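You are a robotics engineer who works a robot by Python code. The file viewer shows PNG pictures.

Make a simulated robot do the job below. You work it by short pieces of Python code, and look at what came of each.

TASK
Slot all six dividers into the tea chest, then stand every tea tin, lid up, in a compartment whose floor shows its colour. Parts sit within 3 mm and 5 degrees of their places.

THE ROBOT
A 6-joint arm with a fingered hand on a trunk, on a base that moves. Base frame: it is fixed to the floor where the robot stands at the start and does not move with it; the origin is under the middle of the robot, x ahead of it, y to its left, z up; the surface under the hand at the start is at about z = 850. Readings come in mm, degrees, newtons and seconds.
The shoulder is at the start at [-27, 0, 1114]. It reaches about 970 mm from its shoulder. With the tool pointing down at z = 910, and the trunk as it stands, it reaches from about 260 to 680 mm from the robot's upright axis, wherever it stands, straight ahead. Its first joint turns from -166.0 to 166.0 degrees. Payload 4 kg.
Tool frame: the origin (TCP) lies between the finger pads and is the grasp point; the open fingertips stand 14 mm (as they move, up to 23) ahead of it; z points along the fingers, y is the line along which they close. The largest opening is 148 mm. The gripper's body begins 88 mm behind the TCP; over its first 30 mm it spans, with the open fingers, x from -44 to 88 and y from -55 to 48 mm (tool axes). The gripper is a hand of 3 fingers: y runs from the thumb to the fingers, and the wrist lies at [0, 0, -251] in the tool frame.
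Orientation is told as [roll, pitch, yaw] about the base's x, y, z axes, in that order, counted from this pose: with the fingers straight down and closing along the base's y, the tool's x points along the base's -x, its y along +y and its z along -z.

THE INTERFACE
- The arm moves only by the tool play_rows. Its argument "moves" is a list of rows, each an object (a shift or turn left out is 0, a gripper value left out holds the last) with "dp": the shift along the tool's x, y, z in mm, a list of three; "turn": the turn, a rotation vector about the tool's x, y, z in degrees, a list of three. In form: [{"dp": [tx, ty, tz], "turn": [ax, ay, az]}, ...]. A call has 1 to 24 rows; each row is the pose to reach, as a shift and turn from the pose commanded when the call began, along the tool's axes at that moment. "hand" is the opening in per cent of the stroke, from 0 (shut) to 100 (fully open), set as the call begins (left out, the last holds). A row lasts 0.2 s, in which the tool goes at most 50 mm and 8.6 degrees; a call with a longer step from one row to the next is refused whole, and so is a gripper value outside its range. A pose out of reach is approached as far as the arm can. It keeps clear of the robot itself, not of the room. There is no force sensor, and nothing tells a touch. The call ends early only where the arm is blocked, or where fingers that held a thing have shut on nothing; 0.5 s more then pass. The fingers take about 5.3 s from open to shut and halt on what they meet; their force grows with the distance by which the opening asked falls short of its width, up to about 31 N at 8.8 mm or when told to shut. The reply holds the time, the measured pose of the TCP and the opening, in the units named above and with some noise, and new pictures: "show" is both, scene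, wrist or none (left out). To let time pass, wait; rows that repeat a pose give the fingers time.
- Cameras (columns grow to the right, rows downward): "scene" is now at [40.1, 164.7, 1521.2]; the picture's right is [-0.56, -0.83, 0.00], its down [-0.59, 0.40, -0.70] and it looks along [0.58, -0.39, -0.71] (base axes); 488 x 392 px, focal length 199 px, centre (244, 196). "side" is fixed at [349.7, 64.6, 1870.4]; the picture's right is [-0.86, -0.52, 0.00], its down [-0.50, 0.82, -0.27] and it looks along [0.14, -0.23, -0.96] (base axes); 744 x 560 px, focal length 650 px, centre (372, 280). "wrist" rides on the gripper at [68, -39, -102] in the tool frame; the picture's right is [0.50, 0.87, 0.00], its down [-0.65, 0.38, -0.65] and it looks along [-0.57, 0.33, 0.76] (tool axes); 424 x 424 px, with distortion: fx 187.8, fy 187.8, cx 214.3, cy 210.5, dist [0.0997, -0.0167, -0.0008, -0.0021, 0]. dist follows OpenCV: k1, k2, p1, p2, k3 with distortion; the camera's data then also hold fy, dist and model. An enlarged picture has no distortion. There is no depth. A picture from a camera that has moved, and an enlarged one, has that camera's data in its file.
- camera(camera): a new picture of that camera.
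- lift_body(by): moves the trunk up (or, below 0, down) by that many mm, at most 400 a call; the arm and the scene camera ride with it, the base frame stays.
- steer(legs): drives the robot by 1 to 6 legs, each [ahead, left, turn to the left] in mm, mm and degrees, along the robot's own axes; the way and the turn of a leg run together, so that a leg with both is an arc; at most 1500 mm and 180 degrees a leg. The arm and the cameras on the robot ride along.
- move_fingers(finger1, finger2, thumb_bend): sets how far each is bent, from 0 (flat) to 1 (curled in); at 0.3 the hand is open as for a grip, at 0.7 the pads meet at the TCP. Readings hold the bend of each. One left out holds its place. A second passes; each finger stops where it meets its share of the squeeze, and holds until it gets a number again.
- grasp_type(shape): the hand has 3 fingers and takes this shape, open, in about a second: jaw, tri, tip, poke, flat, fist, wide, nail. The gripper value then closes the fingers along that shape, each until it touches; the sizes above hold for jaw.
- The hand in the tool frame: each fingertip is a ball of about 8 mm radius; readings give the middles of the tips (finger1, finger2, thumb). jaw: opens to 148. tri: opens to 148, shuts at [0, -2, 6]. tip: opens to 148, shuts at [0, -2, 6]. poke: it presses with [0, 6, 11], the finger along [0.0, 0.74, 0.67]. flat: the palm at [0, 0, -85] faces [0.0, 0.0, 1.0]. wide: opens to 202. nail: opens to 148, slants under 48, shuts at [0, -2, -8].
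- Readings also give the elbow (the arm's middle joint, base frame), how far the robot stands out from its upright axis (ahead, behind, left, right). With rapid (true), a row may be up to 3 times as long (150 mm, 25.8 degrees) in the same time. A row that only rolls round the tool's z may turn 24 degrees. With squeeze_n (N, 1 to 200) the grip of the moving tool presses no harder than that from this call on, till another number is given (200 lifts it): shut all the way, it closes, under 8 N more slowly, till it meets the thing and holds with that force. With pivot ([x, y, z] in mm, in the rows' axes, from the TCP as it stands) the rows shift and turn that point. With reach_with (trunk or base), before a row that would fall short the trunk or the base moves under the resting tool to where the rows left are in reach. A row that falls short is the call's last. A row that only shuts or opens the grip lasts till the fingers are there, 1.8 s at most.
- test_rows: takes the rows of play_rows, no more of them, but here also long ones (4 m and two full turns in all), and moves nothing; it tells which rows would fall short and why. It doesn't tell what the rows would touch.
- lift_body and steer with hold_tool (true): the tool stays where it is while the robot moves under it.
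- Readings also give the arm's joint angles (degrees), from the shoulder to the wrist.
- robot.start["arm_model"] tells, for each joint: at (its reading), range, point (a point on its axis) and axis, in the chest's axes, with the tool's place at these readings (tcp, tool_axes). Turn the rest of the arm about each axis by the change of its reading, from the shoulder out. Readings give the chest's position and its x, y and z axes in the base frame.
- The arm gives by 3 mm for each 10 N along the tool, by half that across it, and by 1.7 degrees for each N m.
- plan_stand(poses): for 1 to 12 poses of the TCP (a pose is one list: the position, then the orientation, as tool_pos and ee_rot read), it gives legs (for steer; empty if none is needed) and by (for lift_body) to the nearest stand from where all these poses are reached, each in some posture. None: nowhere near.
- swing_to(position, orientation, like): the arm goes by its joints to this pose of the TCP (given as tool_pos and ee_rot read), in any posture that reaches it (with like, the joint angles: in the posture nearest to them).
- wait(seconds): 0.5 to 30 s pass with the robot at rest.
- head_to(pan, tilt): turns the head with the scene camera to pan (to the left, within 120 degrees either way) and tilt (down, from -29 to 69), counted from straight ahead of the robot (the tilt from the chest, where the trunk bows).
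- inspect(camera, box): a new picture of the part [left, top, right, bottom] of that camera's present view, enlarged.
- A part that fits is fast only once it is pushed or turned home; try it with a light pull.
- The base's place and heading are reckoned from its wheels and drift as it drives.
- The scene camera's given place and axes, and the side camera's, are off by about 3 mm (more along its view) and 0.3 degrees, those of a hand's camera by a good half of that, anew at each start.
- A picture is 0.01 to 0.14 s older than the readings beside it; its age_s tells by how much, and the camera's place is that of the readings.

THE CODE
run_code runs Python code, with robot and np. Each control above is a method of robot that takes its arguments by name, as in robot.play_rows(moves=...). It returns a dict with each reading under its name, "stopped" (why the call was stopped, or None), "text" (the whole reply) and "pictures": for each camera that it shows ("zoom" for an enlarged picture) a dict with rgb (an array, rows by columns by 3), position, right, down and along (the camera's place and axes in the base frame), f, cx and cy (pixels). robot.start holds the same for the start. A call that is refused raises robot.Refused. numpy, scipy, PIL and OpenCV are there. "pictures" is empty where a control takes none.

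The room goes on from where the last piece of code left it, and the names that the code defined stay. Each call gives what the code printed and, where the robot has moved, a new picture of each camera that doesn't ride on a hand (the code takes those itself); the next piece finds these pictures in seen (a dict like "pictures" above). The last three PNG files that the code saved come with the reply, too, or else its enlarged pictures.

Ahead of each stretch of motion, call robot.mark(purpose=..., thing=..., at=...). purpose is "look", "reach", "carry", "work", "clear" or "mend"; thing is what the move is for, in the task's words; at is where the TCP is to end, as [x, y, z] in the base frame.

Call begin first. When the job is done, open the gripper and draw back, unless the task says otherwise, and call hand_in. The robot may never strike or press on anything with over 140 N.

Request:
begin()

```text
The code runs in /workdir/runs/start0.
t: 0.0
tool_pos: [285.1, -373.4, 1115.4]
ee_rot: [0.0, 0.0, 0.0]
opening: 148.0
shape: jaw
bend: [0.3, 0.3, 0.3]
fingertips: [[70.6, 41.0, 6.7], [-71.1, 41.5, 5.5], [0.2, -82.0, 6.2]]
joint angles: [53.9, 12.9, 0.0, 93.8, 7.1, 68.5, -146.2]
elbow: [94.4, -98.0, 1457.5]
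trunk travel left (down, up): [-265.0, 52.0]
robot x, y, heading: [0.4, 0.7, -0.0]
stands out: [367.0, 285.0, 361.0, 465.0]
chest position: [-57.1, 0.6, 1119.4]
chest axes: [[0.9898, 0.0, -0.1424], [0.0, 1.0, 0.0], [0.1424, 0.0, 0.9898]]
head pan, tilt: [-34.0, 45.3]
at 0 s; pictures: scene, side
```

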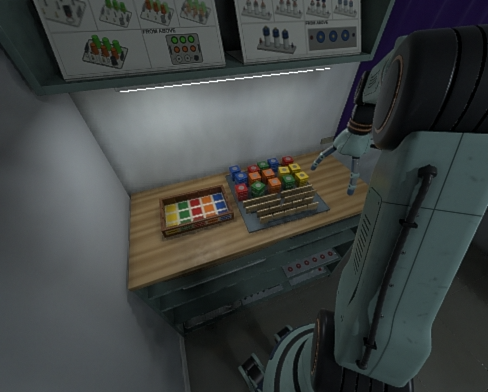

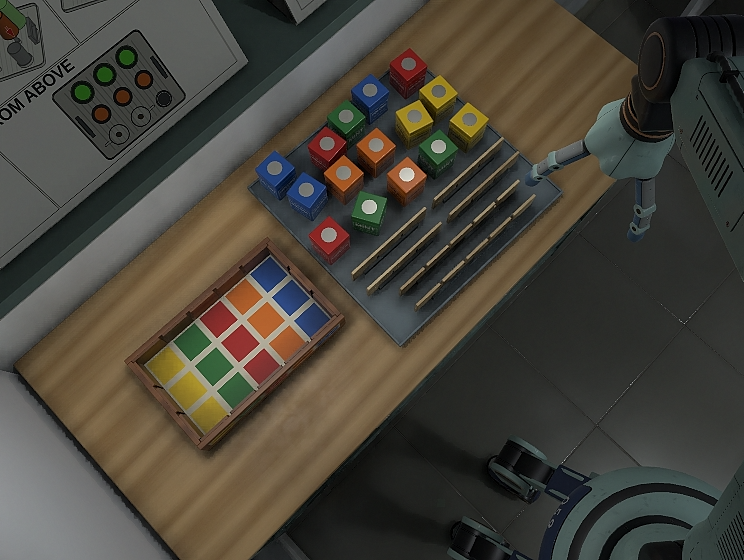

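```python
from PIL import Image
import json
print({k:(v if k not in('pictures',) else None) for k,v in robot.start.items()})
def save(p,name):
    Image.fromarray(np.asarray(p['rgb']).astype(np.uint8)).save(name)
r=robot.inspect(camera='side',box=[110,225,360,465]); zc=r['pictures']['zoom']; print(r['text']); print({k:v for k,v in zc.items() if k!='rgb'}, zc['rgb'].shape)
save(zc,'chest.png')
r=robot.inspect(camera='side',box=[335,125,555,325]); zd=r['pictures']['zoom']; save(zd,'div.png')
r=robot.inspect(camera='side',box=[240,35,500,275]); zt=r['pictures']['zoom']; save(zt,'tins.png')
```

```text
{'stopped': None, 'text': 't: 0.0\ntool_pos: [285.1, -373.4, 1115.4]\nee_rot: [0.0, 0.0, 0.0]\nopening: 148.0\nshape: jaw\nbend: [0.3, 0.3, 0.3]\nfingertips: [[70.6, 41.0, 6.7], [-71.1, 41.5, 5.5], [0.2, -82.0, 6.2]]\njoint angles: [53.9, 12.9, 0.0, 93.8, 7.1, 68.5, -146.2]\nelbow: [94.4, -98.0, 1457.5]\ntrunk travel left (down, up): [-265.0, 52.0]\nrobot x, y, heading: [0.4, 0.7, -0.0]\nstands out: [367.0, 285.0, 361.0, 465.0]\nchest position: [-57.1, 0.6, 1119.4]\nchest axes: [[0.9898, 0.0, -0.1424], [0.0, 1.0, 0.0], [0.1424, 0.0, 0.9898]]\nhead pan, tilt: [-34.0, 45.3]', 't': 0.0, 'tool_pos': [285.1, -373.4, 1115.4], 'ee_rot': [0.0, 0.0, 0.0], 'opening': 148.0, 'shape': 'jaw', 'bend': [0.3, 0.3, 0.3], 'fingertips': [[70.6, 41.0, 6.7], [-71.1, 41.5, 5.5], [0.2, -82.0, 6.2]], 'joint angles': [53.9, 12.9, 0.0, 93.8, 7.1, 68.5, -146.2], 'elbow': [94.4, -98.0, 1457.5], 'trunk travel left (down, up)': [-265.0, 52.0], 'robot x, y, heading': [0.4, 0.7, -0.0], 'stands out': [367.0, 285.0, 361.0, 465.0], 'chest position': [-57.1, 0.6, 1119.4], 'chest axes': [[0.9898, 0.0, -0.1424], [0.0, 1.0, 0.0], [0.1424, 0.0, 0.9898]], 'head pan, tilt': [-34.0, 45.3], 'pictures': None, 'arm_model':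 {'at': [53.88, 12.9, 0.0, 93.83, 7.14, 68.55, -146.24], 'range': [[-164.0, 164.0], [-84.0, 118.0], [0.0, 0.0], [2.0, 147.0], [-164.0, 164.0], [-115.0, 115.0], [-172.0, 172.0]], 'point': [[30.0, 0.0, -167.5], [30.0, 0.0, 0.0], [44.8, -20.3, 109.5], [101.1, -97.4, 356.5], [170.0, -191.8, 361.1], [302.7, -373.6, 293.4], [312.7, -373.7, 224.1]], 'axis': [[0.0, 0.0, -1.0], [0.8078, 0.5895, 0.0], [0.0, 0.0, 0.0], [0.8078, 0.5895, 0.0], [0.5645, -0.7736, -0.2878], [0.8226, 0.556, 0.119], [0.1432, -0.0001, -0.9897]], 'slides': [False, False, False, False, False, False, False], 'tcp': [338.6, -373.7, 45.3], 'tool_axes': [[-0.9897, -0.0003, -0.1432], [-0.0003, 1.0, -0.0001], [0.1432, -0.0001, -0.9897]]}}
2.33 times; it has an f, cx and cy of its own
{'position': array([ 349.7,   64.6, 1870.4]), 'right': array([-0.8552, -0.5184,  0.    ]), 'down': array([-0.4985,  0.8224, -0.2741]), 'along': array([ 0.1421, -0.2344, -0.9617]), 'f': 1516.1, 'cx': 691.7, 'cy': 128.3, 'age_s': 0.02} (560, 744, 3)
at 0 s; pictures: chest.png, div.png, tins.png
```

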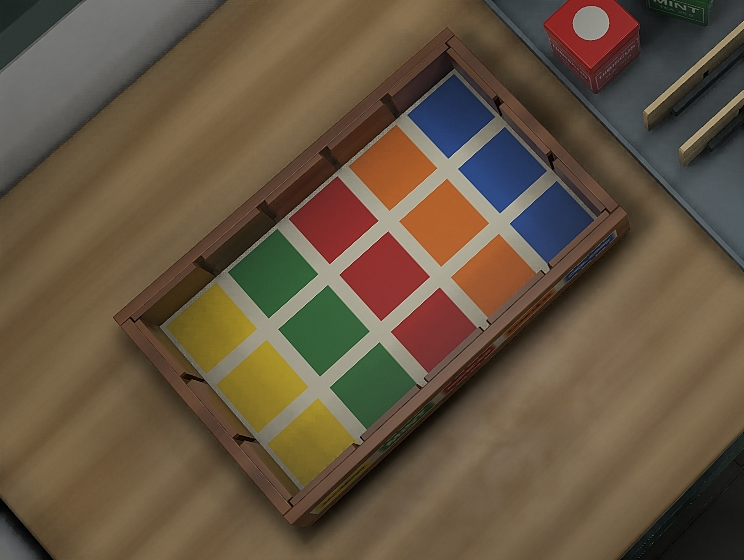

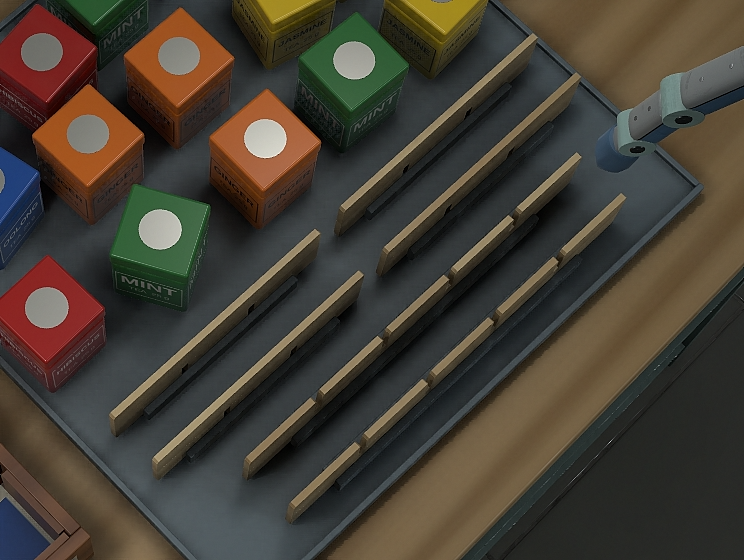

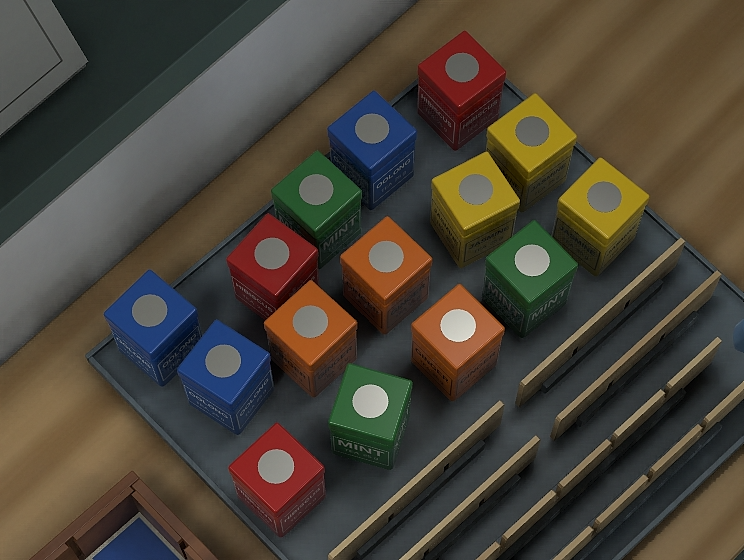

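```python
def insp(cam,box,name=None):
    r=robot.inspect(camera=cam,box=box); p=r['pictures']['zoom']
    if name: save(p,name)
    return p
sc=insp('scene',[152,175,242,247],'s_chest.png'); print({k:v for k,v in sc.items() if k!='rgb'}, sc['rgb'].shape)
sd=insp('scene',[238,170,332,244],'s_div.png')
st=insp('scene',[222,143,316,217],'s_tins.png')
```

```text
{'position': array([  40.1,  164.7, 1521.2]), 'right': array([-0.5599, -0.8286,  0.    ]), 'down': array([-0.5893,  0.3982, -0.7029]), 'along': array([ 0.5824, -0.3935, -0.7113]), 'f': 1080.9, 'cx': 498.8, 'cy': 114.7, 'age_s': 0.038} (392, 488, 3)
at 0 s; pictures: s_chest.png, s_div.png, s_tins.png
```

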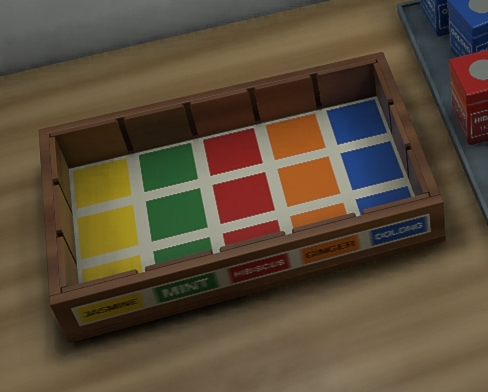

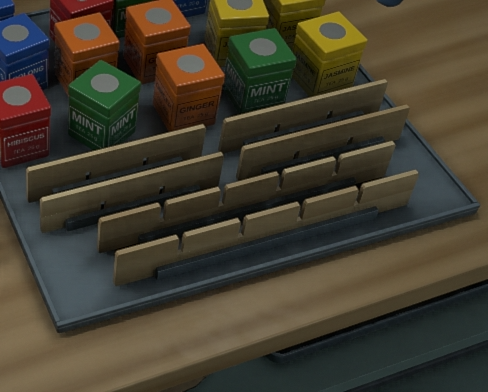

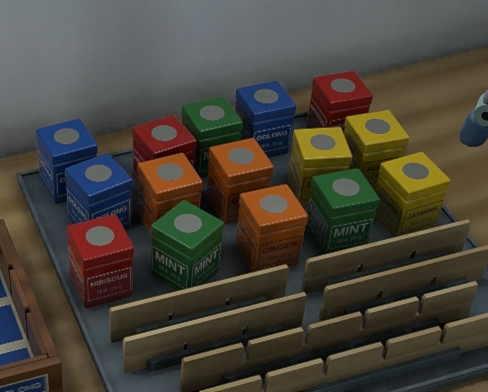

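```python
import cv2, time
def camd(p): return dict(pos=np.array(p['position'],float),R=np.array([p['right'],p['down'],p['along']],float),f=float(p['f']),cx=float(p['cx']),cy=float(p['cy']))
def proj(c,P):
    P=np.atleast_2d(P); q=(P-c['pos'])@c['R'].T
    return np.stack([c['cx']+c['f']*q[:,0]/q[:,2],c['cy']+c['f']*q[:,1]/q[:,2]],1)
def ray(c,uv):
    uv=np.atleast_2d(np.array(uv,float)); d=np.stack([(uv[:,0]-c['cx'])/c['f'],(uv[:,1]-c['cy'])/c['f'],np.ones(len(uv))],1)@c['R']
    return d/np.linalg.norm(d,axis=1)[:,None]
def onz(c,uv,z):
    d=ray(c,uv); return c['pos']+d*((z-c['pos'][2])/d[:,2])[:,None]
def tri(obs):
    A=np.zeros((3,3));b=np.zeros(3)
    for c,uv in obs:
        d=ray(c,uv)[0];M=np.eye(3)-np.outer(d,d);A+=M;b+=M@c['pos']
    P=np.linalg.solve(A,b)
    res=[np.linalg.norm(np.cross(P-c['pos'],ray(c,uv)[0])) for c,uv in obs]
    return P,res
def mosaic(cam,box,S=6):
    W,H,f0,cx0,cy0={'side':(744,560,650,372,280),'scene':(488,392,199,244,196)}[cam]
    p0=robot.camera(camera=cam)['pictures'][cam]; f0=p0['f'];cx0=p0['cx'];cy0=p0['cy']
    w=W/S;h=H/S
    l,t,r,b=box
    out=np.zeros((int((b-t)*S),int((r-l)*S),3),np.uint8)
    c=camd(p0); c['f']=f0*S; c['cx']=(cx0-l)*S; c['cy']=(cy0-t)*S
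    nx=int(np.ceil((r-l-w)/(w-4)))+1; ny=int(np.ceil((b-t-h)/(h-4)))+1
    for y in np.linspace(t,max(t,b-h),max(ny,1)):
        for x in np.linspace(l,max(l,r-w),max(nx,1)):
            p=insp(cam,[float(x),float(y),float(x+w),float(y+h)])
            s=c['f']/p['f']
            # continuous coords: pixel centre = index+0.5
            M=np.array([[s,0,c['cx']-s*p['cx']+0.5*s-0.5],[0,s,c['cy']-s*p['cy']+0.5*s-0.5]])
            im=cv2.warpAffine(p['rgb'],M,(out.shape[1],out.shape[0]),flags=cv2.INTER_LINEAR)
            m=cv2.warpAffine(np.full(p['rgb'].shape[:2],255,np.uint8),M,(out.shape[1],out.shape[0]))
            m=cv2.erode(m,np.ones((3,3),np.uint8))==255
            out[m]=im[m]
    c['rgb']=out
    return c
t0=time.time()
MS=mosaic('side',[110,35,580,465]); print(time.time()-t0, MS['rgb'].shape, MS['f'])
MC=mosaic('scene',[150,143,335,247]); print(time.time()-t0, MC['rgb'].shape, MC['f'])
def ortho(c,z,xr,yr,s=3):
    # image: right = -y, down = -x
    xs=np.arange(xr[1],xr[0],-1/s); ys=np.arange(yr[1],yr[0],-1/s)
    Y,X=np.meshgrid(ys,xs)
    uv=proj(c,np.stack([X.ravel(),Y.ravel(),np.full(X.size,z)],1))-0.5
    return cv2.remap(c['rgb'],uv[:,0].reshape(X.shape).astype(np.float32),uv[:,1].reshape(X.shape).astype(np.float32),cv2.INTER_LINEAR)
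Image.fromarray(ortho(MS,890,(250,720),(-460,320),1.6)).save('o.png')
```

```text
11.037710666656494 (2580, 2820, 3) 3898.7999999999997
12.960304975509644 (624, 1110, 3) 1195.8000000000002
at 0 s; pictures: o.png
```

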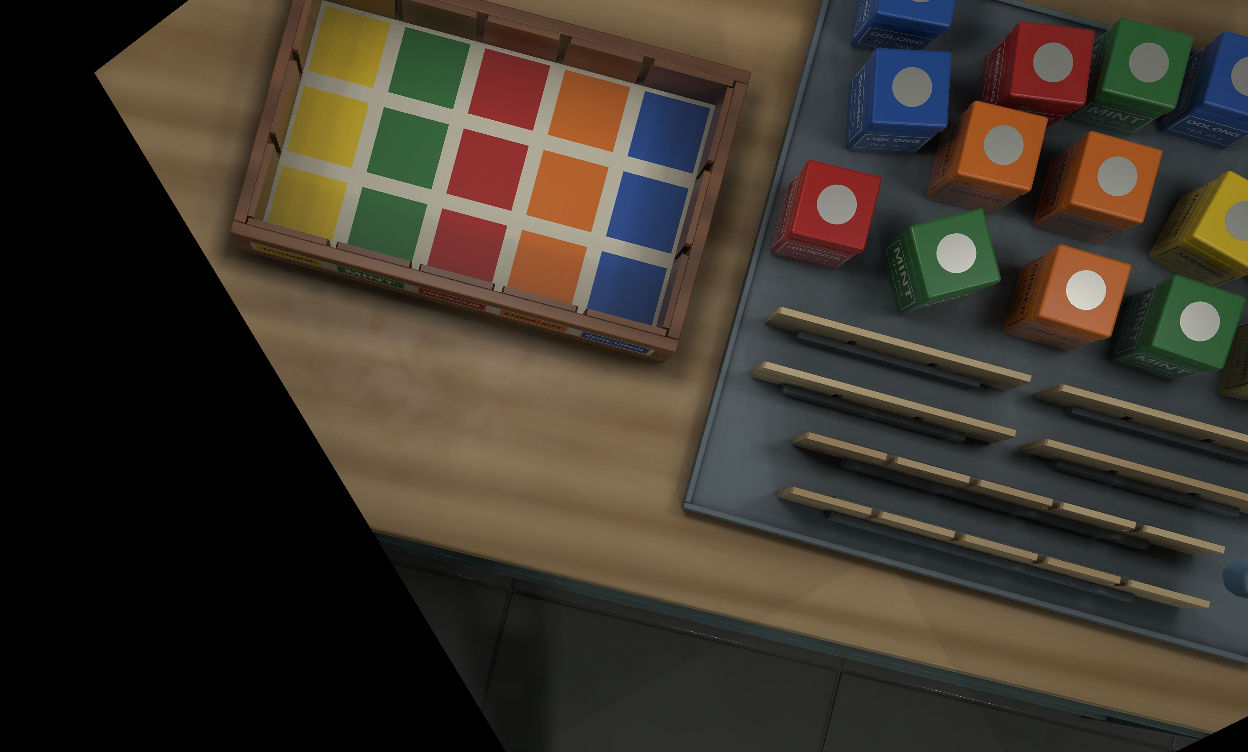

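```python
def crop(c,box,s,name,step=50,pts=None,lines=None,gain=1.0):
    l,t,r,b=[int(v) for v in box]
    M=np.array([[s,0,-l*s+0.5*s-0.5],[0,s,-t*s+0.5*s-0.5]],float)
    im=cv2.warpAffine(np.ascontiguousarray(c['rgb']),M,(int((r-l)*s),int((b-t)*s)),flags=cv2.INTER_CUBIC)
    if gain!=1: im=np.clip(im.astype(float)*gain,0,255).astype(np.uint8)
    if step:
        for x in range((l//step+1)*step,r,step):
            X=int((x-l)*s); cv2.line(im,(X,0),(X,8),(255,255,0),1); cv2.putText(im,str(x),(X-15,20),0,0.4,(255,255,0),1)
            for y in range((t//step+1)*step,b,step):
                Y=int((y-t)*s); cv2.circle(im,(X,Y),1,(0,255,255),-1)
        for y in range((t//step+1)*step,b,step):
            Y=int((y-t)*s); cv2.line(im,(0,Y),(8,Y),(255,255,0),1); cv2.putText(im,str(y),(10,Y+4),0,0.4,(255,255,0),1)
    def T(uv): return (int(round(((uv[0]-l)*s-0.5)*16)),int(round(((uv[1]-t)*s-0.5)*16)))
    if pts is not None:
        for uv in proj(c,np.array(pts,float)): cv2.circle(im,T(uv),40,(255,0,255),1,cv2.LINE_AA,4)
    if lines is not None:
        for L in lines:
            uv=proj(c,np.array(L,float))
            for a,b_ in zip(uv[:-1],uv[1:]): cv2.line(im,T(a),T(b_),(0,255,255),1,cv2.LINE_AA,4)
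    if name: Image.fromarray(im).save(name)
    return im
crop(MS,[50,1180,1450,2550],0.9,'a.png',100,gain=1.5)
crop(MC,[30,240,530,580],2.5,'b.png',50,gain=1.5);
```

```text
at 0 s; pictures: a.png, b.png
```

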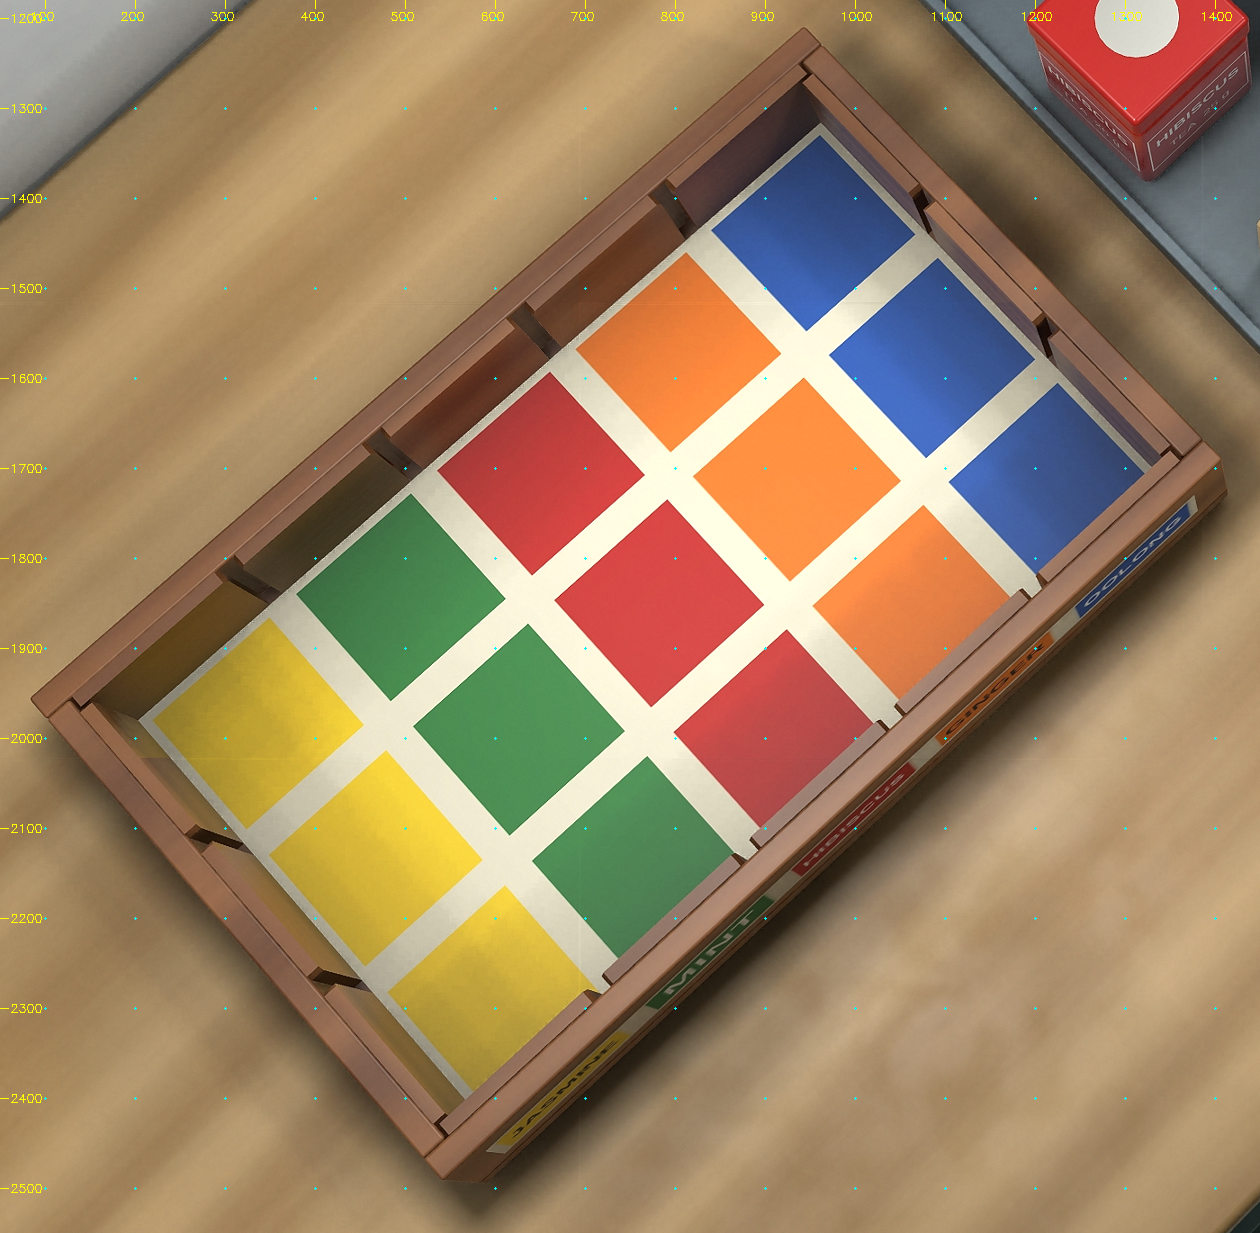

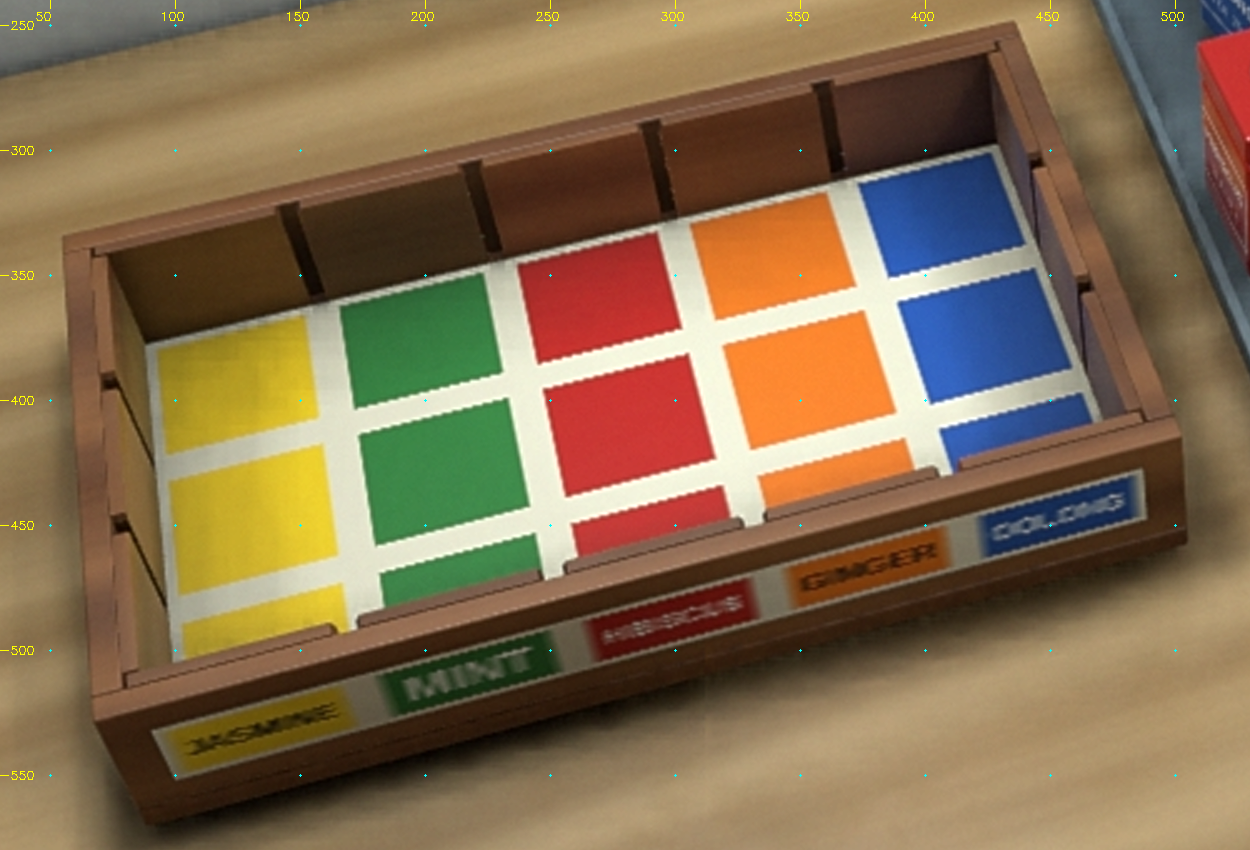

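```python
A=lambda x,y:(50+x/0.9,1180+y/0.9); B=lambda x,y:(30+x/2.5,240+y/2.5)
prs={'FL':((31,698),(63,238)),'FR':((804,28),(1014,21)),'NR':((1219,458),(1183,435)),'NL':((443,1177),(96,722)),
'rFR':((667,500),(689,354)),'rNR':((764,604),(715,459)),'rNL':((651,707),(566,497)),'rFL':((554,600),(543,389)),
'yFL':((153,719),(156,350)),'bFR':((820,135),(992,152)),'NLb':((482,1183),(148,823)),'NRb':((1228,493),(1186,543))}
for k,(a,b) in prs.items():
    P,res=tri([(MS,A(*a)),(MC,B(*b))]); print(k,P.round(1),np.round(res,1))
crop(MS,[1400,580,2620,1700],1.1,'a.png',100,gain=1.5)
crop(MC,[540,240,1080,520],2.5,'b.png',50,gain=1.5);
```

```text
FL [750.3 131.7 889.7] [2.3 2.3]
FR [ 675.7 -146.1  890.8] [2.7 2.7]
NR [501.7 -99.5 891.3] [2.3 2.3]
NL [575.5 177.8 891.3] [2.1 2.1]
rFR [640.9 -10.6 851.1] [2.4 2.4]
rNR [5.988e+02 7.000e-01 8.519e+02] [2.7 2.7]
rNL [609.8  42.6 852.2] [2.3 2.3]
rFL [652.2  31.4 851.4] [2.3 2.3]
yFL [732.1 121.  850.8] [2.5 2.5]
bFR [ 665.5 -128.6  851. ] [2.7 2.7]
NLb [575.6 178.2 845.1] [1.6 1.6]
NRb [501.3 -99.1 844.6] [3. 3.]
at 0 s; pictures: a.png, b.png
```

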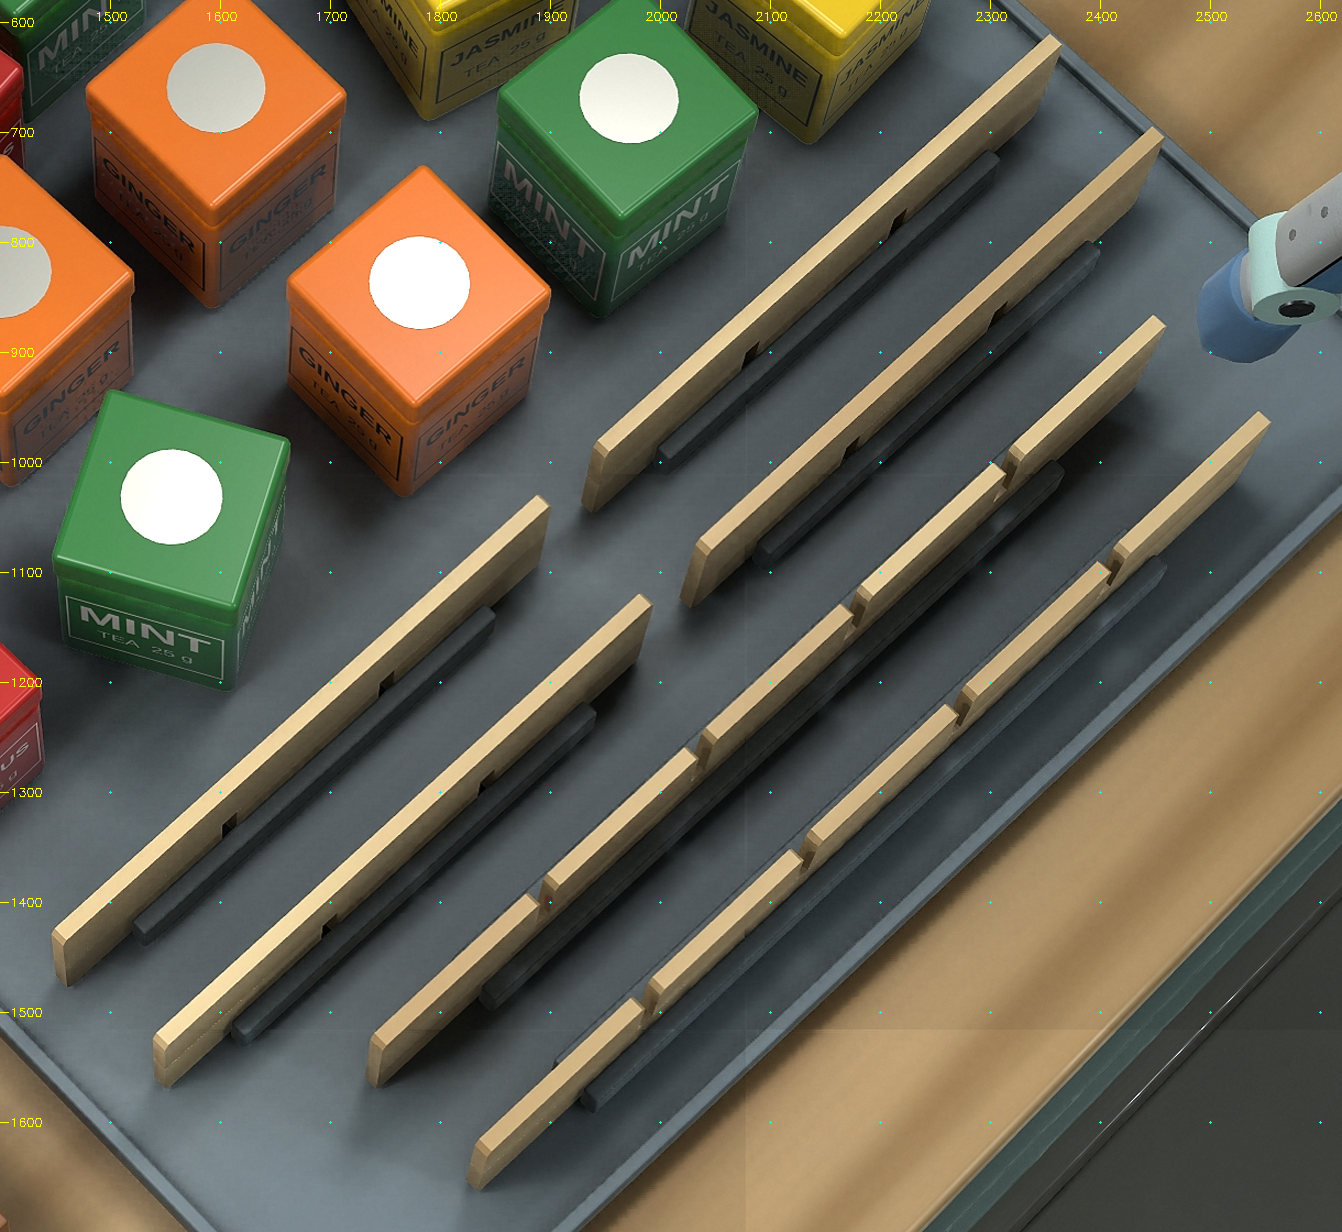

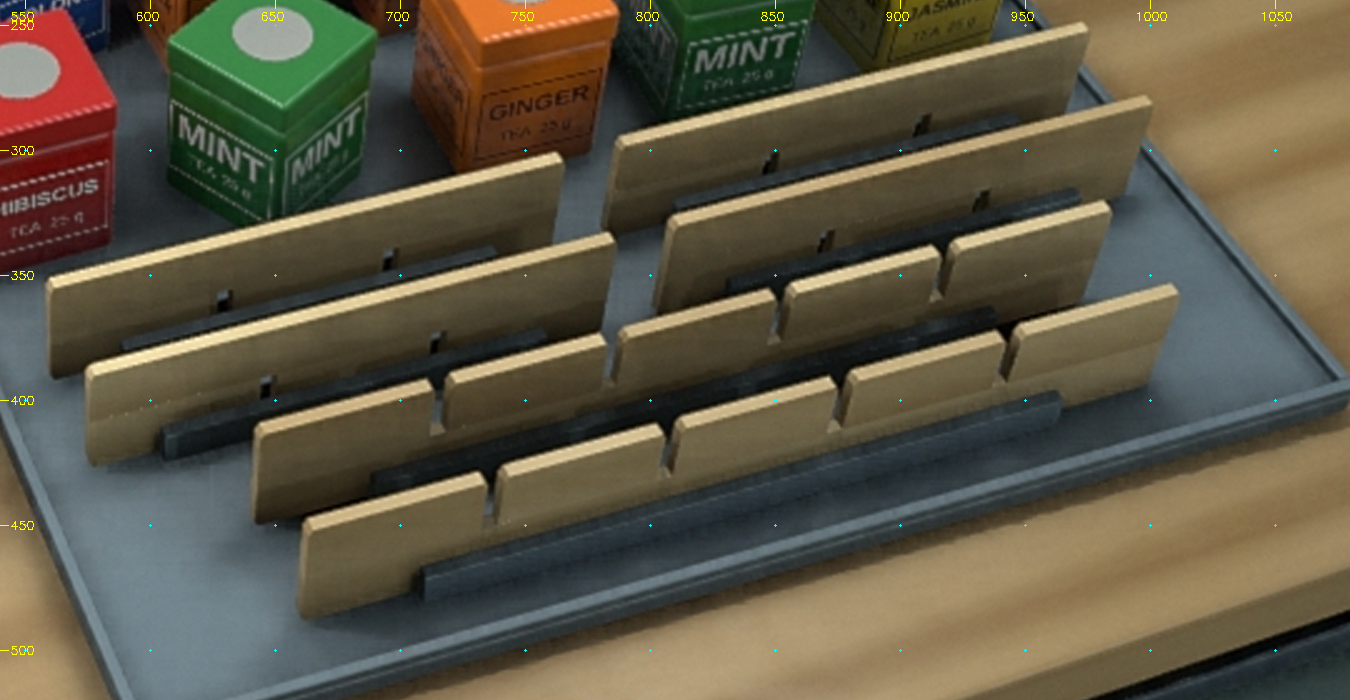

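```python
A2=lambda x,y:(1400+x/1.1,580+y/1.1); B2=lambda x,y:(540+x/2.5,240+y/2.5)
prs2={'S1L':((59,932),(51,281)),'S1R':((544,501),(560,156)),'S2L':((160,1038),(89,369)),'S2R':((647,600),(611,235)),
'S3L':((601,443),(618,139)),'S3R':((1056,41),(1084,26)),'S4L':((703,543),(672,218)),'S4R':((1158,132),(1148,99)),
'L1L':((377,1039),(258,427)),'L1R':((1160,321),(1107,204)),'L2L':((481,1146),(306,521)),'L2R':((1264,417),(1174,287)),
'L2Lb':((482,1190),(303,619)),'S2Lb':((167,1087),(92,466)),'tinG':((171.5,497),(272.5,35))}
for k,(a,b) in prs2.items():
    P,res=tri([(MS,A2(*a)),(MC,B2(*b))]); print(k,P.round(1),np.round(res,1))
hs=insp('side',[500,80,720,250],'a.png')
hc=insp('scene',[295,110,405,205],'b.png')
r=robot.camera(camera='wrist'); w0=r['pictures']['wrist']; print({k:v for k,v in w0.items() if k!='rgb'}); print(r.keys(), r['text'])
Image.fromarray(w0['rgb']).resize((848,848),Image.BICUBIC).save('c.png')
```

```text
S1L [ 528.3 -165.4  890.3] [2.9 2.9]
S1R [ 484.7 -320.7  890.9] [3.1 3.1]
S2L [ 494.1 -155.4  890.5] [3. 3.]
S2R [ 450.3 -310.7  892.1] [3.2 3.2]
S3L [ 480.7 -341.1  890.3] [3.6 3.6]
S3R [ 436.8 -496.1  890.7] [3.5 3.5]
S4L [ 446.1 -331.   891.1] [3.3 3.3]
S4R [ 402.9 -487.3  890.4] [3.4 3.4]
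L1L [ 450.1 -181.7  891.1] [3. 3.]
L1R [ 378.3 -441.3  891.3] [3.3 3.3]
L2L [ 415.9 -171.9  892.3] [2.8 2.8]
L2R [ 344.4 -431.9  891.1] [3.3 3.3]
L2Lb [ 412.9 -172.   852.1] [3.2 3.2]
S2Lb [ 491.9 -155.1  850.2] [2.8 2.8]
tinG [ 558.7 -267.   911.5] [3. 3.]
{'position': array([ 217.2, -412.9, 1217.2]), 'right': array([-0.4991,  0.8666,  0.    ]), 'down': array([0.6559, 0.3778, 0.6535]), 'along': array([ 0.5663,  0.3261, -0.757 ]), 'f': 187.8, 'cx': 214.3, 'cy': 210.5, 'fy': 187.8, 'dist': array([ 0.0997, -0.0167, -0.0008, -0.0021,  0.    ]), 'model': 'radial', 'age_s': 0.046}
dict_keys(['stopped', 'text', 'taken', 'pictures']) taken
at 0 s; pictures: a.png, b.png, c.png
```

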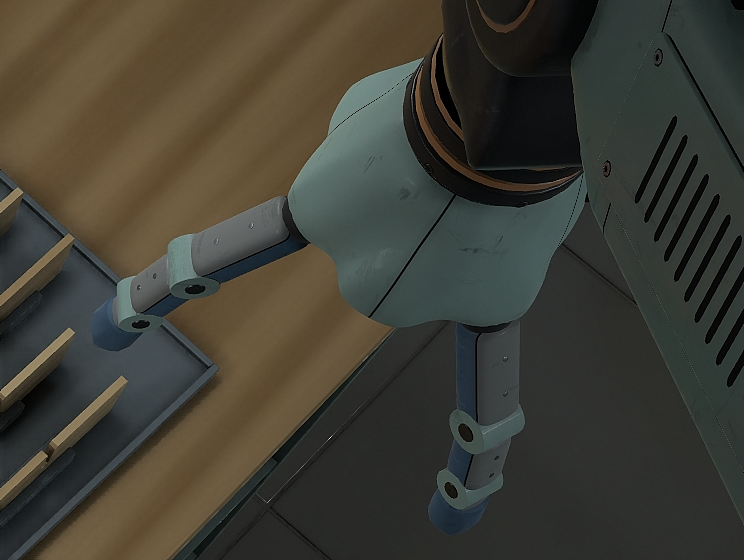

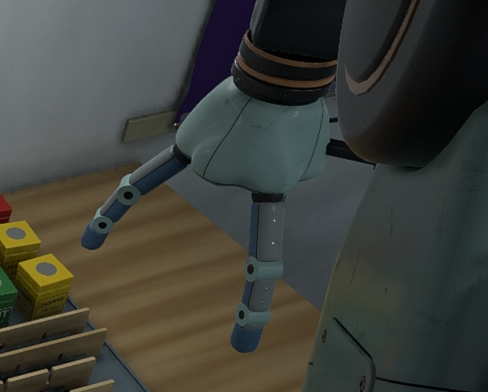

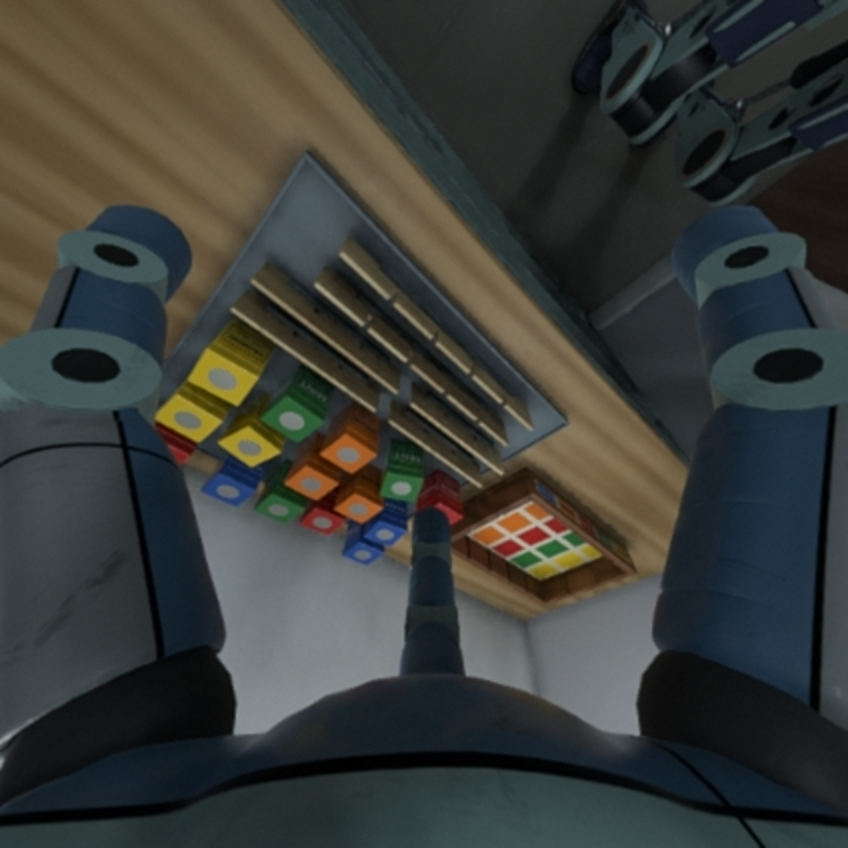

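```python
wa=insp('wrist',[75,155,165,245]); print({k:v for k,v in wa.items() if k!='rgb'},wa['rgb'].shape)
wb=insp('wrist',[135,195,235,295]); print({k:v for k,v in wb.items() if k!='rgb'})
wc=insp('wrist',[222,220,322,320]); print({k:v for k,v in wc.items() if k!='rgb'})
Image.fromarray(np.hstack([wa['rgb'],wb['rgb'],wc['rgb']])).save('a.png')
for i in range(4):
    p=robot.camera(camera='wrist')['pictures']['wrist']; print(p['position'],p['right'],p['along'])
    p=robot.camera(camera='scene')['pictures']['scene']; print(p['position'],p['right'],p['along'])
TH=np.radians(-15.3)
def Rz(a): return np.array([[np.cos(a),-np.sin(a),0],[np.sin(a),np.cos(a),0],[0,0,1]])
def orthoT(c,ctr,th,w,h,s):
    # image right = -y', down = -x' of the frame turned by th about ctr ; pixel centre idx+0.5
    cols=(np.arange(int(w*s))+0.5)/s-w/2; rows=(np.arange(int(h*s))+0.5)/s-h/2
    C,Rw=np.meshgrid(cols,rows)
    P=np.stack([-Rw.ravel(),-C.ravel(),np.zeros(C.size)],1)@Rz(th).T+np.array(ctr)
    uv=proj(c,P)-0.5
    return cv2.remap(np.ascontiguousarray(c['rgb']),uv[:,0].reshape(C.shape).astype(np.float32),uv[:,1].reshape(C.shape).astype(np.float32),cv2.INTER_LINEAR)
Image.fromarray(np.clip(orthoT(MS,[610,-380,911],TH,420,280,3)*1.4,0,255).astype(np.uint8)).save('b.png')
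```

```text
{'position': array([ 217.2, -412.9, 1217.2]), 'right': array([-0.4991,  0.8666,  0.    ]), 'down': array([0.6559, 0.3778, 0.6535]), 'along': array([ 0.5663,  0.3261, -0.757 ]), 'f': 897.5, 'cx': 644.5, 'cy': 260.8, 'age_s': 0.046} (424, 424, 3)
{'position': array([ 217.2, -412.9, 1217.2]), 'right': array([-0.4991,  0.8666,  0.    ]), 'down': array([0.6559, 0.3778, 0.6535]), 'along': array([ 0.5663,  0.3261, -0.757 ]), 'f': 808.6, 'cx': 334.8, 'cy': 66.6, 'age_s': 0.046}
{'position': array([ 217.2, -412.9, 1217.2]), 'right': array([-0.4991,  0.8666,  0.    ]), 'down': array([0.6559, 0.3778, 0.6535]), 'along': array([ 0.5663,  0.3261, -0.757 ]), 'f': 817.9, 'cx': -33.1, 'cy': -40.1, 'age_s': 0.046}
[ 217.2 -412.9 1217.2] [-0.4991  0.8666  0.    ] [ 0.5663  0.3261 -0.757 ]
[  40.1  164.7 1521.2] [-0.5599 -0.8286  0.    ] [ 0.5824 -0.3935 -0.7113]
[ 217.2 -412.9 1217.2] [-0.4991  0.8666  0.    ] [ 0.5663  0.3261 -0.757 ]
[  40.1  164.7 1521.2] [-0.5599 -0.8286  0.    ] [ 0.5824 -0.3935 -0.7113]
[ 217.2 -412.9 1217.2] [-0.4991  0.8666  0.    ] [ 0.5663  0.3261 -0.757 ]
[  40.1  164.7 1521.2] [-0.5599 -0.8286  0.    ] [ 0.5824 -0.3935 -0.7113]
[ 217.2 -412.9 1217.2] [-0.4991  0.8666  0.    ] [ 0.5663  0.3261 -0.757 ]
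[  40.1  164.7 1521.2] [-0.5599 -0.8286  0.    ] [ 0.5824 -0.3935 -0.7113]
at 0 s; pictures: a.png, b.png
```

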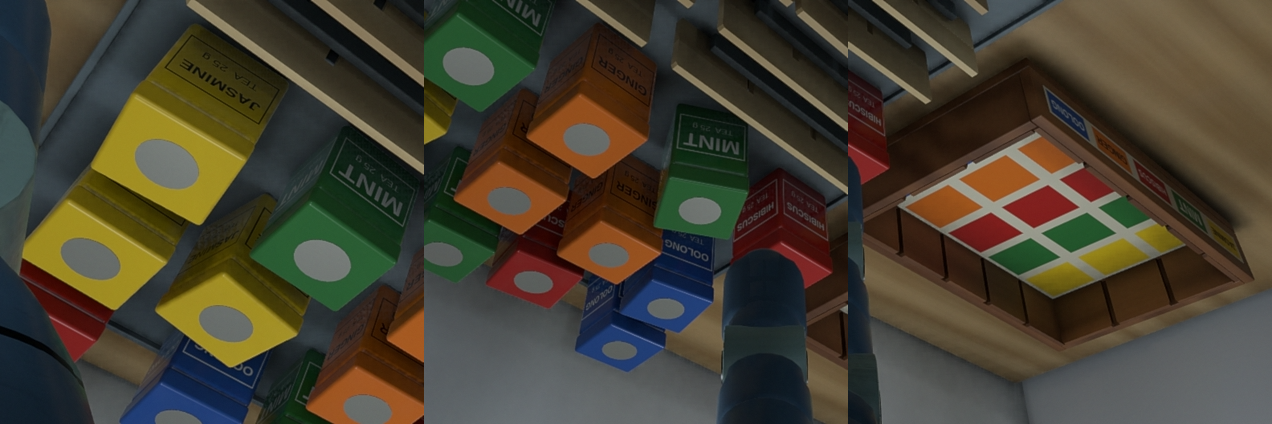

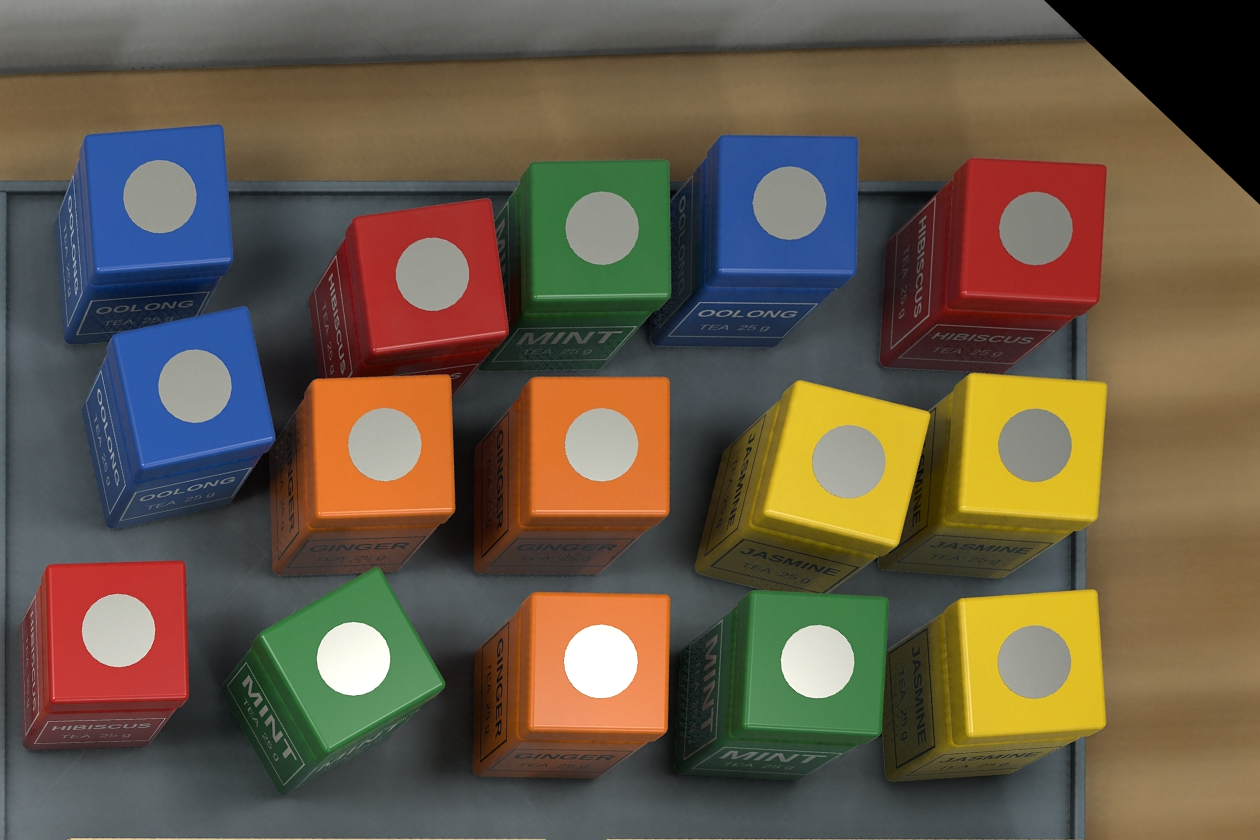

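```python
from scipy.optimize import least_squares
from scipy.spatial.transform import Rotation as Ro
from scipy import ndimage as ndi
KW=np.array([[187.8,0,214.3],[0,187.8,210.5],[0,0,1]]); DW=np.array([0.0997,-0.0167,-0.0008,-0.0021,0])
def wmosaic(box=(0,0,424,424),S=6,cam='wrist'):
    p0=robot.camera(camera=cam)['pictures'][cam]
    l,t,r,b=box; w=424/S
    c=camd(p0); f=187.8*S
    c['f']=f; c['cx']=214.3*S; c['cy']=210.5*S
    out=np.zeros((int(424*S),int(424*S),3),np.uint8)
    nx=int(np.ceil((r-l-w)/(w-7)))+1; ny=int(np.ceil((b-t-w)/(w-7)))+1
    for y in np.linspace(t,max(t,b-w),max(ny,1)):
        for x in np.linspace(l,max(l,r-w),max(nx,1)):
            p=insp(cam,[float(x),float(y),float(min(424,x+w)),float(min(424,y+w))])
            s=c['f']/p['f']
            M=np.array([[s,0,c['cx']-s*p['cx']+0.5*s-0.5],[0,s,c['cy']-s*p['cy']+0.5*s-0.5]])
            im=cv2.warpAffine(p['rgb'],M,(out.shape[1],out.shape[0]),flags=cv2.INTER_LINEAR)
            m=cv2.warpAffine(np.full(p['rgb'].shape[:2],255,np.uint8),M,(out.shape[1],out.shape[0]))
            m=cv2.erode(m,np.ones((3,3),np.uint8))==255
            out[m]=im[m]
    c['rgb']=out; c['raw']=p0['rgb']
    return c
t0=time.time(); MW=wmosaic(); print(time.time()-t0)
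def o2w(ctr,th,w,h,s,px,py):
    return np.array([-(py/s-h/2),-(px/s-w/2),0])@Rz(th).T+np.array(ctr)
tin0={'B1':(159,197),'R1':(432,274),'G1':(602,228),'B2':(789,203),'R2':(1036,228),'B3':(195,386),'O1':(385,444),'O2':(601,444),'Y1':(849,461),'Y2':(1035,445),'R3':(118,630),'G2':(353,658),'O3':(601,661),'G3':(817,661),'Y3':(1034,661)}
tinP={k:o2w([610,-380,911],TH,420,280,3,*v) for k,v in tin0.items()}
def disc(c,P,s=6,W=48,dbg=None):
    im=orthoT(c,P,0,W,W,s).astype(float)
    sat=(im.max(2)-im.min(2))/(im.max(2)+1)
    m=(sat<0.33)&(im.max(2)>25)
    m=ndi.binary_opening(m,iterations=3)
    lab,n=ndi.label(m); k=lab[int(W*s/2),int(W*s/2)]
    if k==0: return None
    m=ndi.binary_fill_holes(lab==k); cy,cx=ndi.center_of_mass(m); r=np.sqrt(m.sum()/np.pi)
    if not 10.5<r/s<14: return None
    # refine by gradient along rays
    g=ndi.gaussian_filter(im,(1.2,1.2,0)); pts=[]
    for a in np.arange(0,360,5)*np.pi/180:
        rr=np.arange(r-8,r+8,0.25); pr=np.stack([ndi.map_coordinates(g[:,:,j],[cy+rr*np.sin(a),cx+rr*np.cos(a)],order=1) for j in range(3)],1)
        d=np.linalg.norm(np.diff(pr,axis=0),axis=1)**3; q=((rr[:-1]+0.125)*d).sum()/(d.sum()+1e-9)
        pts.append([cx+q*np.cos(a),cy+q*np.sin(a)])
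    pts=np.array(pts)
    o=least_squares(lambda x:np.hypot(pts[:,0]-x[0],pts[:,1]-x[1])-x[2],[cx,cy,r],loss='soft_l1')
    if np.std(o.fun)/s>0.3: return None
    Q=o2w(P,0,W,W,s,o.x[0]+0.5,o.x[1]+0.5)
    return Q,o.x[2]/s
obs0=[]
for k,P in tinP.items():
    out=[]
    for nm,c in (('side',MS),('scene',MC),('wrist',MW)):
        d=disc(c,P)
        if d is not None: obs0.append((nm,k,proj(c,d[0])[0])); out.append((nm,(d[0]-P)[:2].round(1).tolist(),round(d[1],2)))
    print(k,P.round(1),out)
```

```text
16.720061540603638
B1 [ 723.1 -248.2  911. ] [('side', [0.0, -0.3], np.float64(12.2)), ('scene', [2.1, 5.2], np.float64(12.24))]
R1 [ 674.4 -329.2  911. ] [('side', [-0.1, -0.1], np.float64(12.21)), ('scene', [2.4, 5.7], np.float64(12.31))]
G1 [ 674.2 -387.9  911. ] [('side', [-0.1, -0.0], np.float64(12.19)), ('scene', [2.6, 6.0], np.float64(12.27))]
B2 [ 665.8 -450.2  911. ] [('side', [-0.1, -0.2], np.float64(12.21)), ('scene', [2.5, 6.2], np.float64(12.24))]
R2 [ 636.  -527.4  911. ] [('side', [-0.2, 0.1], np.float64(12.23)), ('scene', [2.9, 6.8], np.float64(12.29))]
B3 [ 659.2 -243.1  911. ] [('side', [-0.0, 0.0], np.float64(12.19)), ('scene', [2.5, 5.3], np.float64(12.24))]
O1 [ 623.8 -299.1  911. ] [('side', [-0.2, 0.1], np.float64(12.19)), ('scene', [2.5, 5.6], np.float64(12.04))]
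O2 [ 604.8 -368.6  911. ] [('side', [-0.3, -0.1], np.float64(12.19)), ('scene', [2.6, 5.7], np.float64(12.02))]
Y1 [ 577.6 -446.8  911. ] [('side', [-0.2, 0.1], np.float64(12.21)), ('scene', [2.9, 6.3], np.float64(12.0))]
Y2 [ 566.3 -508.   911. ] [('side', [-0.1, -0.0], np.float64(12.23)), ('scene', [3.1, 6.4], np.float64(11.93)), ('wrist', [3.7, 10.6], np.float64(12.49))]
R3 [ 587.5 -196.9  911. ] [('side', [-0.2, -0.1], np.float64(12.19)), ('scene', [2.7, 4.8], np.float64(12.32))]
G2 [ 557.8 -270.   911. ] [('side', [-0.3, -0.1], np.float64(12.2)), ('scene', [2.9, 5.1], np.float64(12.24))]
O3 [ 535.1 -349.5  911. ] [('side', [-0.1, 0.1], np.float64(12.2)), ('scene', [3.2, 5.6], np.float64(12.08))]
G3 [ 516.1 -418.9  911. ] [('side', [-0.3, -0.2], np.float64(12.2)), ('scene', [3.2, 5.7], np.float64(12.27)), ('wrist', [2.9, 12.2], np.float64(12.45))]
Y3 [ 497.  -488.7  911. ] [('side', [-0.4, -0.1], np.float64(12.22)), ('scene', [3.2, 6.1], np.float64(11.99)), ('wrist', [2.3, 10.9], np.float64(12.51))]
at 0 s; pictures: 097_zoom.png, 098_zoom.png, 099_zoom.png
```

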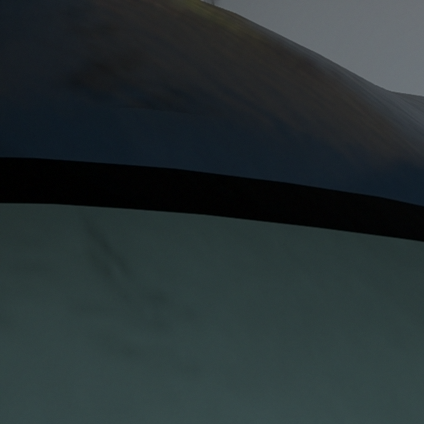

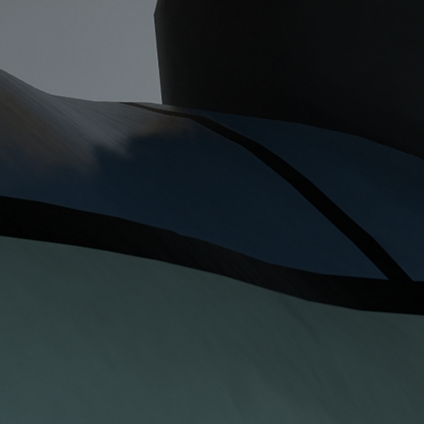

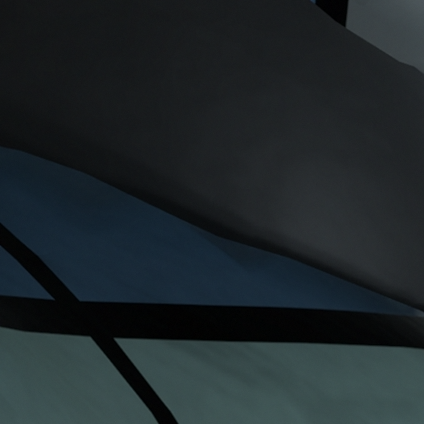

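```python
obs0=[o for o in obs0 if o[0]!='wrist']
for k,P in tinP.items():
    d=disc(MW,P+[3,13,0])
    if d is not None: obs0.append(('wrist',k,proj(MW,d[0])[0])); print(k,(d[0]-P)[:2].round(1),round(d[1],2))
def square(c,P,th,half,s=6,W=64,sr=2.5):
    im=ndi.gaussian_filter(orthoT(c,P,th,W,W,s).astype(float),(1.0,1.0,0))
    c0=W*s/2-0.5; pts=[]
    for e,(nx,ny) in enumerate([(1,0),(-1,0),(0,1),(0,-1)]):
        for t in np.linspace(-0.75,0.75,15)*half*s:
            rr=np.arange((half-sr)*s,(half+sr)*s,0.25)
            xs=c0+rr*nx+t*abs(ny); ys=c0+rr*ny+t*abs(nx)
            pr=np.stack([ndi.map_coordinates(im[:,:,j],[ys,xs],order=1) for j in range(3)],1)
            d=np.linalg.norm(np.diff(pr,axis=0),axis=1)**4; q=((rr[:-1]+0.125)*d).sum()/(d.sum()+1e-9)
            pts.append([q*nx+t*abs(ny),q*ny+t*abs(nx),nx,ny])
    pts=np.array(pts)
    def f(x):
        ca,sa=np.cos(x[2]),np.sin(x[2]); n=np.stack([pts[:,2]*ca-pts[:,3]*sa,pts[:,2]*sa+pts[:,3]*ca],1)
        return ((pts[:,:2]-x[:2])*n).sum(1)-x[3]
    o=least_squares(f,[0,0,0,half*s],loss='soft_l1')
    return o2w(P,th,W,W,s,c0+0.5+o.x[0],c0+0.5+o.x[1]),np.degrees(th-o.x[2]),o.x[3]/s,np.std(o.fun)/s
C0=onz(MS,A(659,603),851)[0]; print(C0)
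Image.fromarray(np.vstack([np.clip(orthoT(c,C0,TH,320,200,2.5)*1.4,0,255).astype(np.uint8) for c in (MS,MC,MW)])).save('a.png')
```

```text
B1 [ 6.6 15.1] 12.42
R1 [ 5.7 13.8] 12.49
G1 [ 5.7 12.9] 12.42
B2 [ 5.4 11.6] 12.45
B3 [ 5.7 15.7] 12.45
O1 [ 4.9 14.7] 12.45
O2 [ 4.3 13.2] 12.44
Y1 [ 3.8 11.9] 12.48
Y2 [ 3.7 10.6] 12.48
G2 [ 3.8 15.3] 12.46
O3 [ 3.5 13.8] 12.47
G3 [ 2.9 12.2] 12.47
Y3 [ 2.3 10.8] 12.49
[624.81268346  13.82463501 851.        ]
at 0 s; pictures: a.png
```

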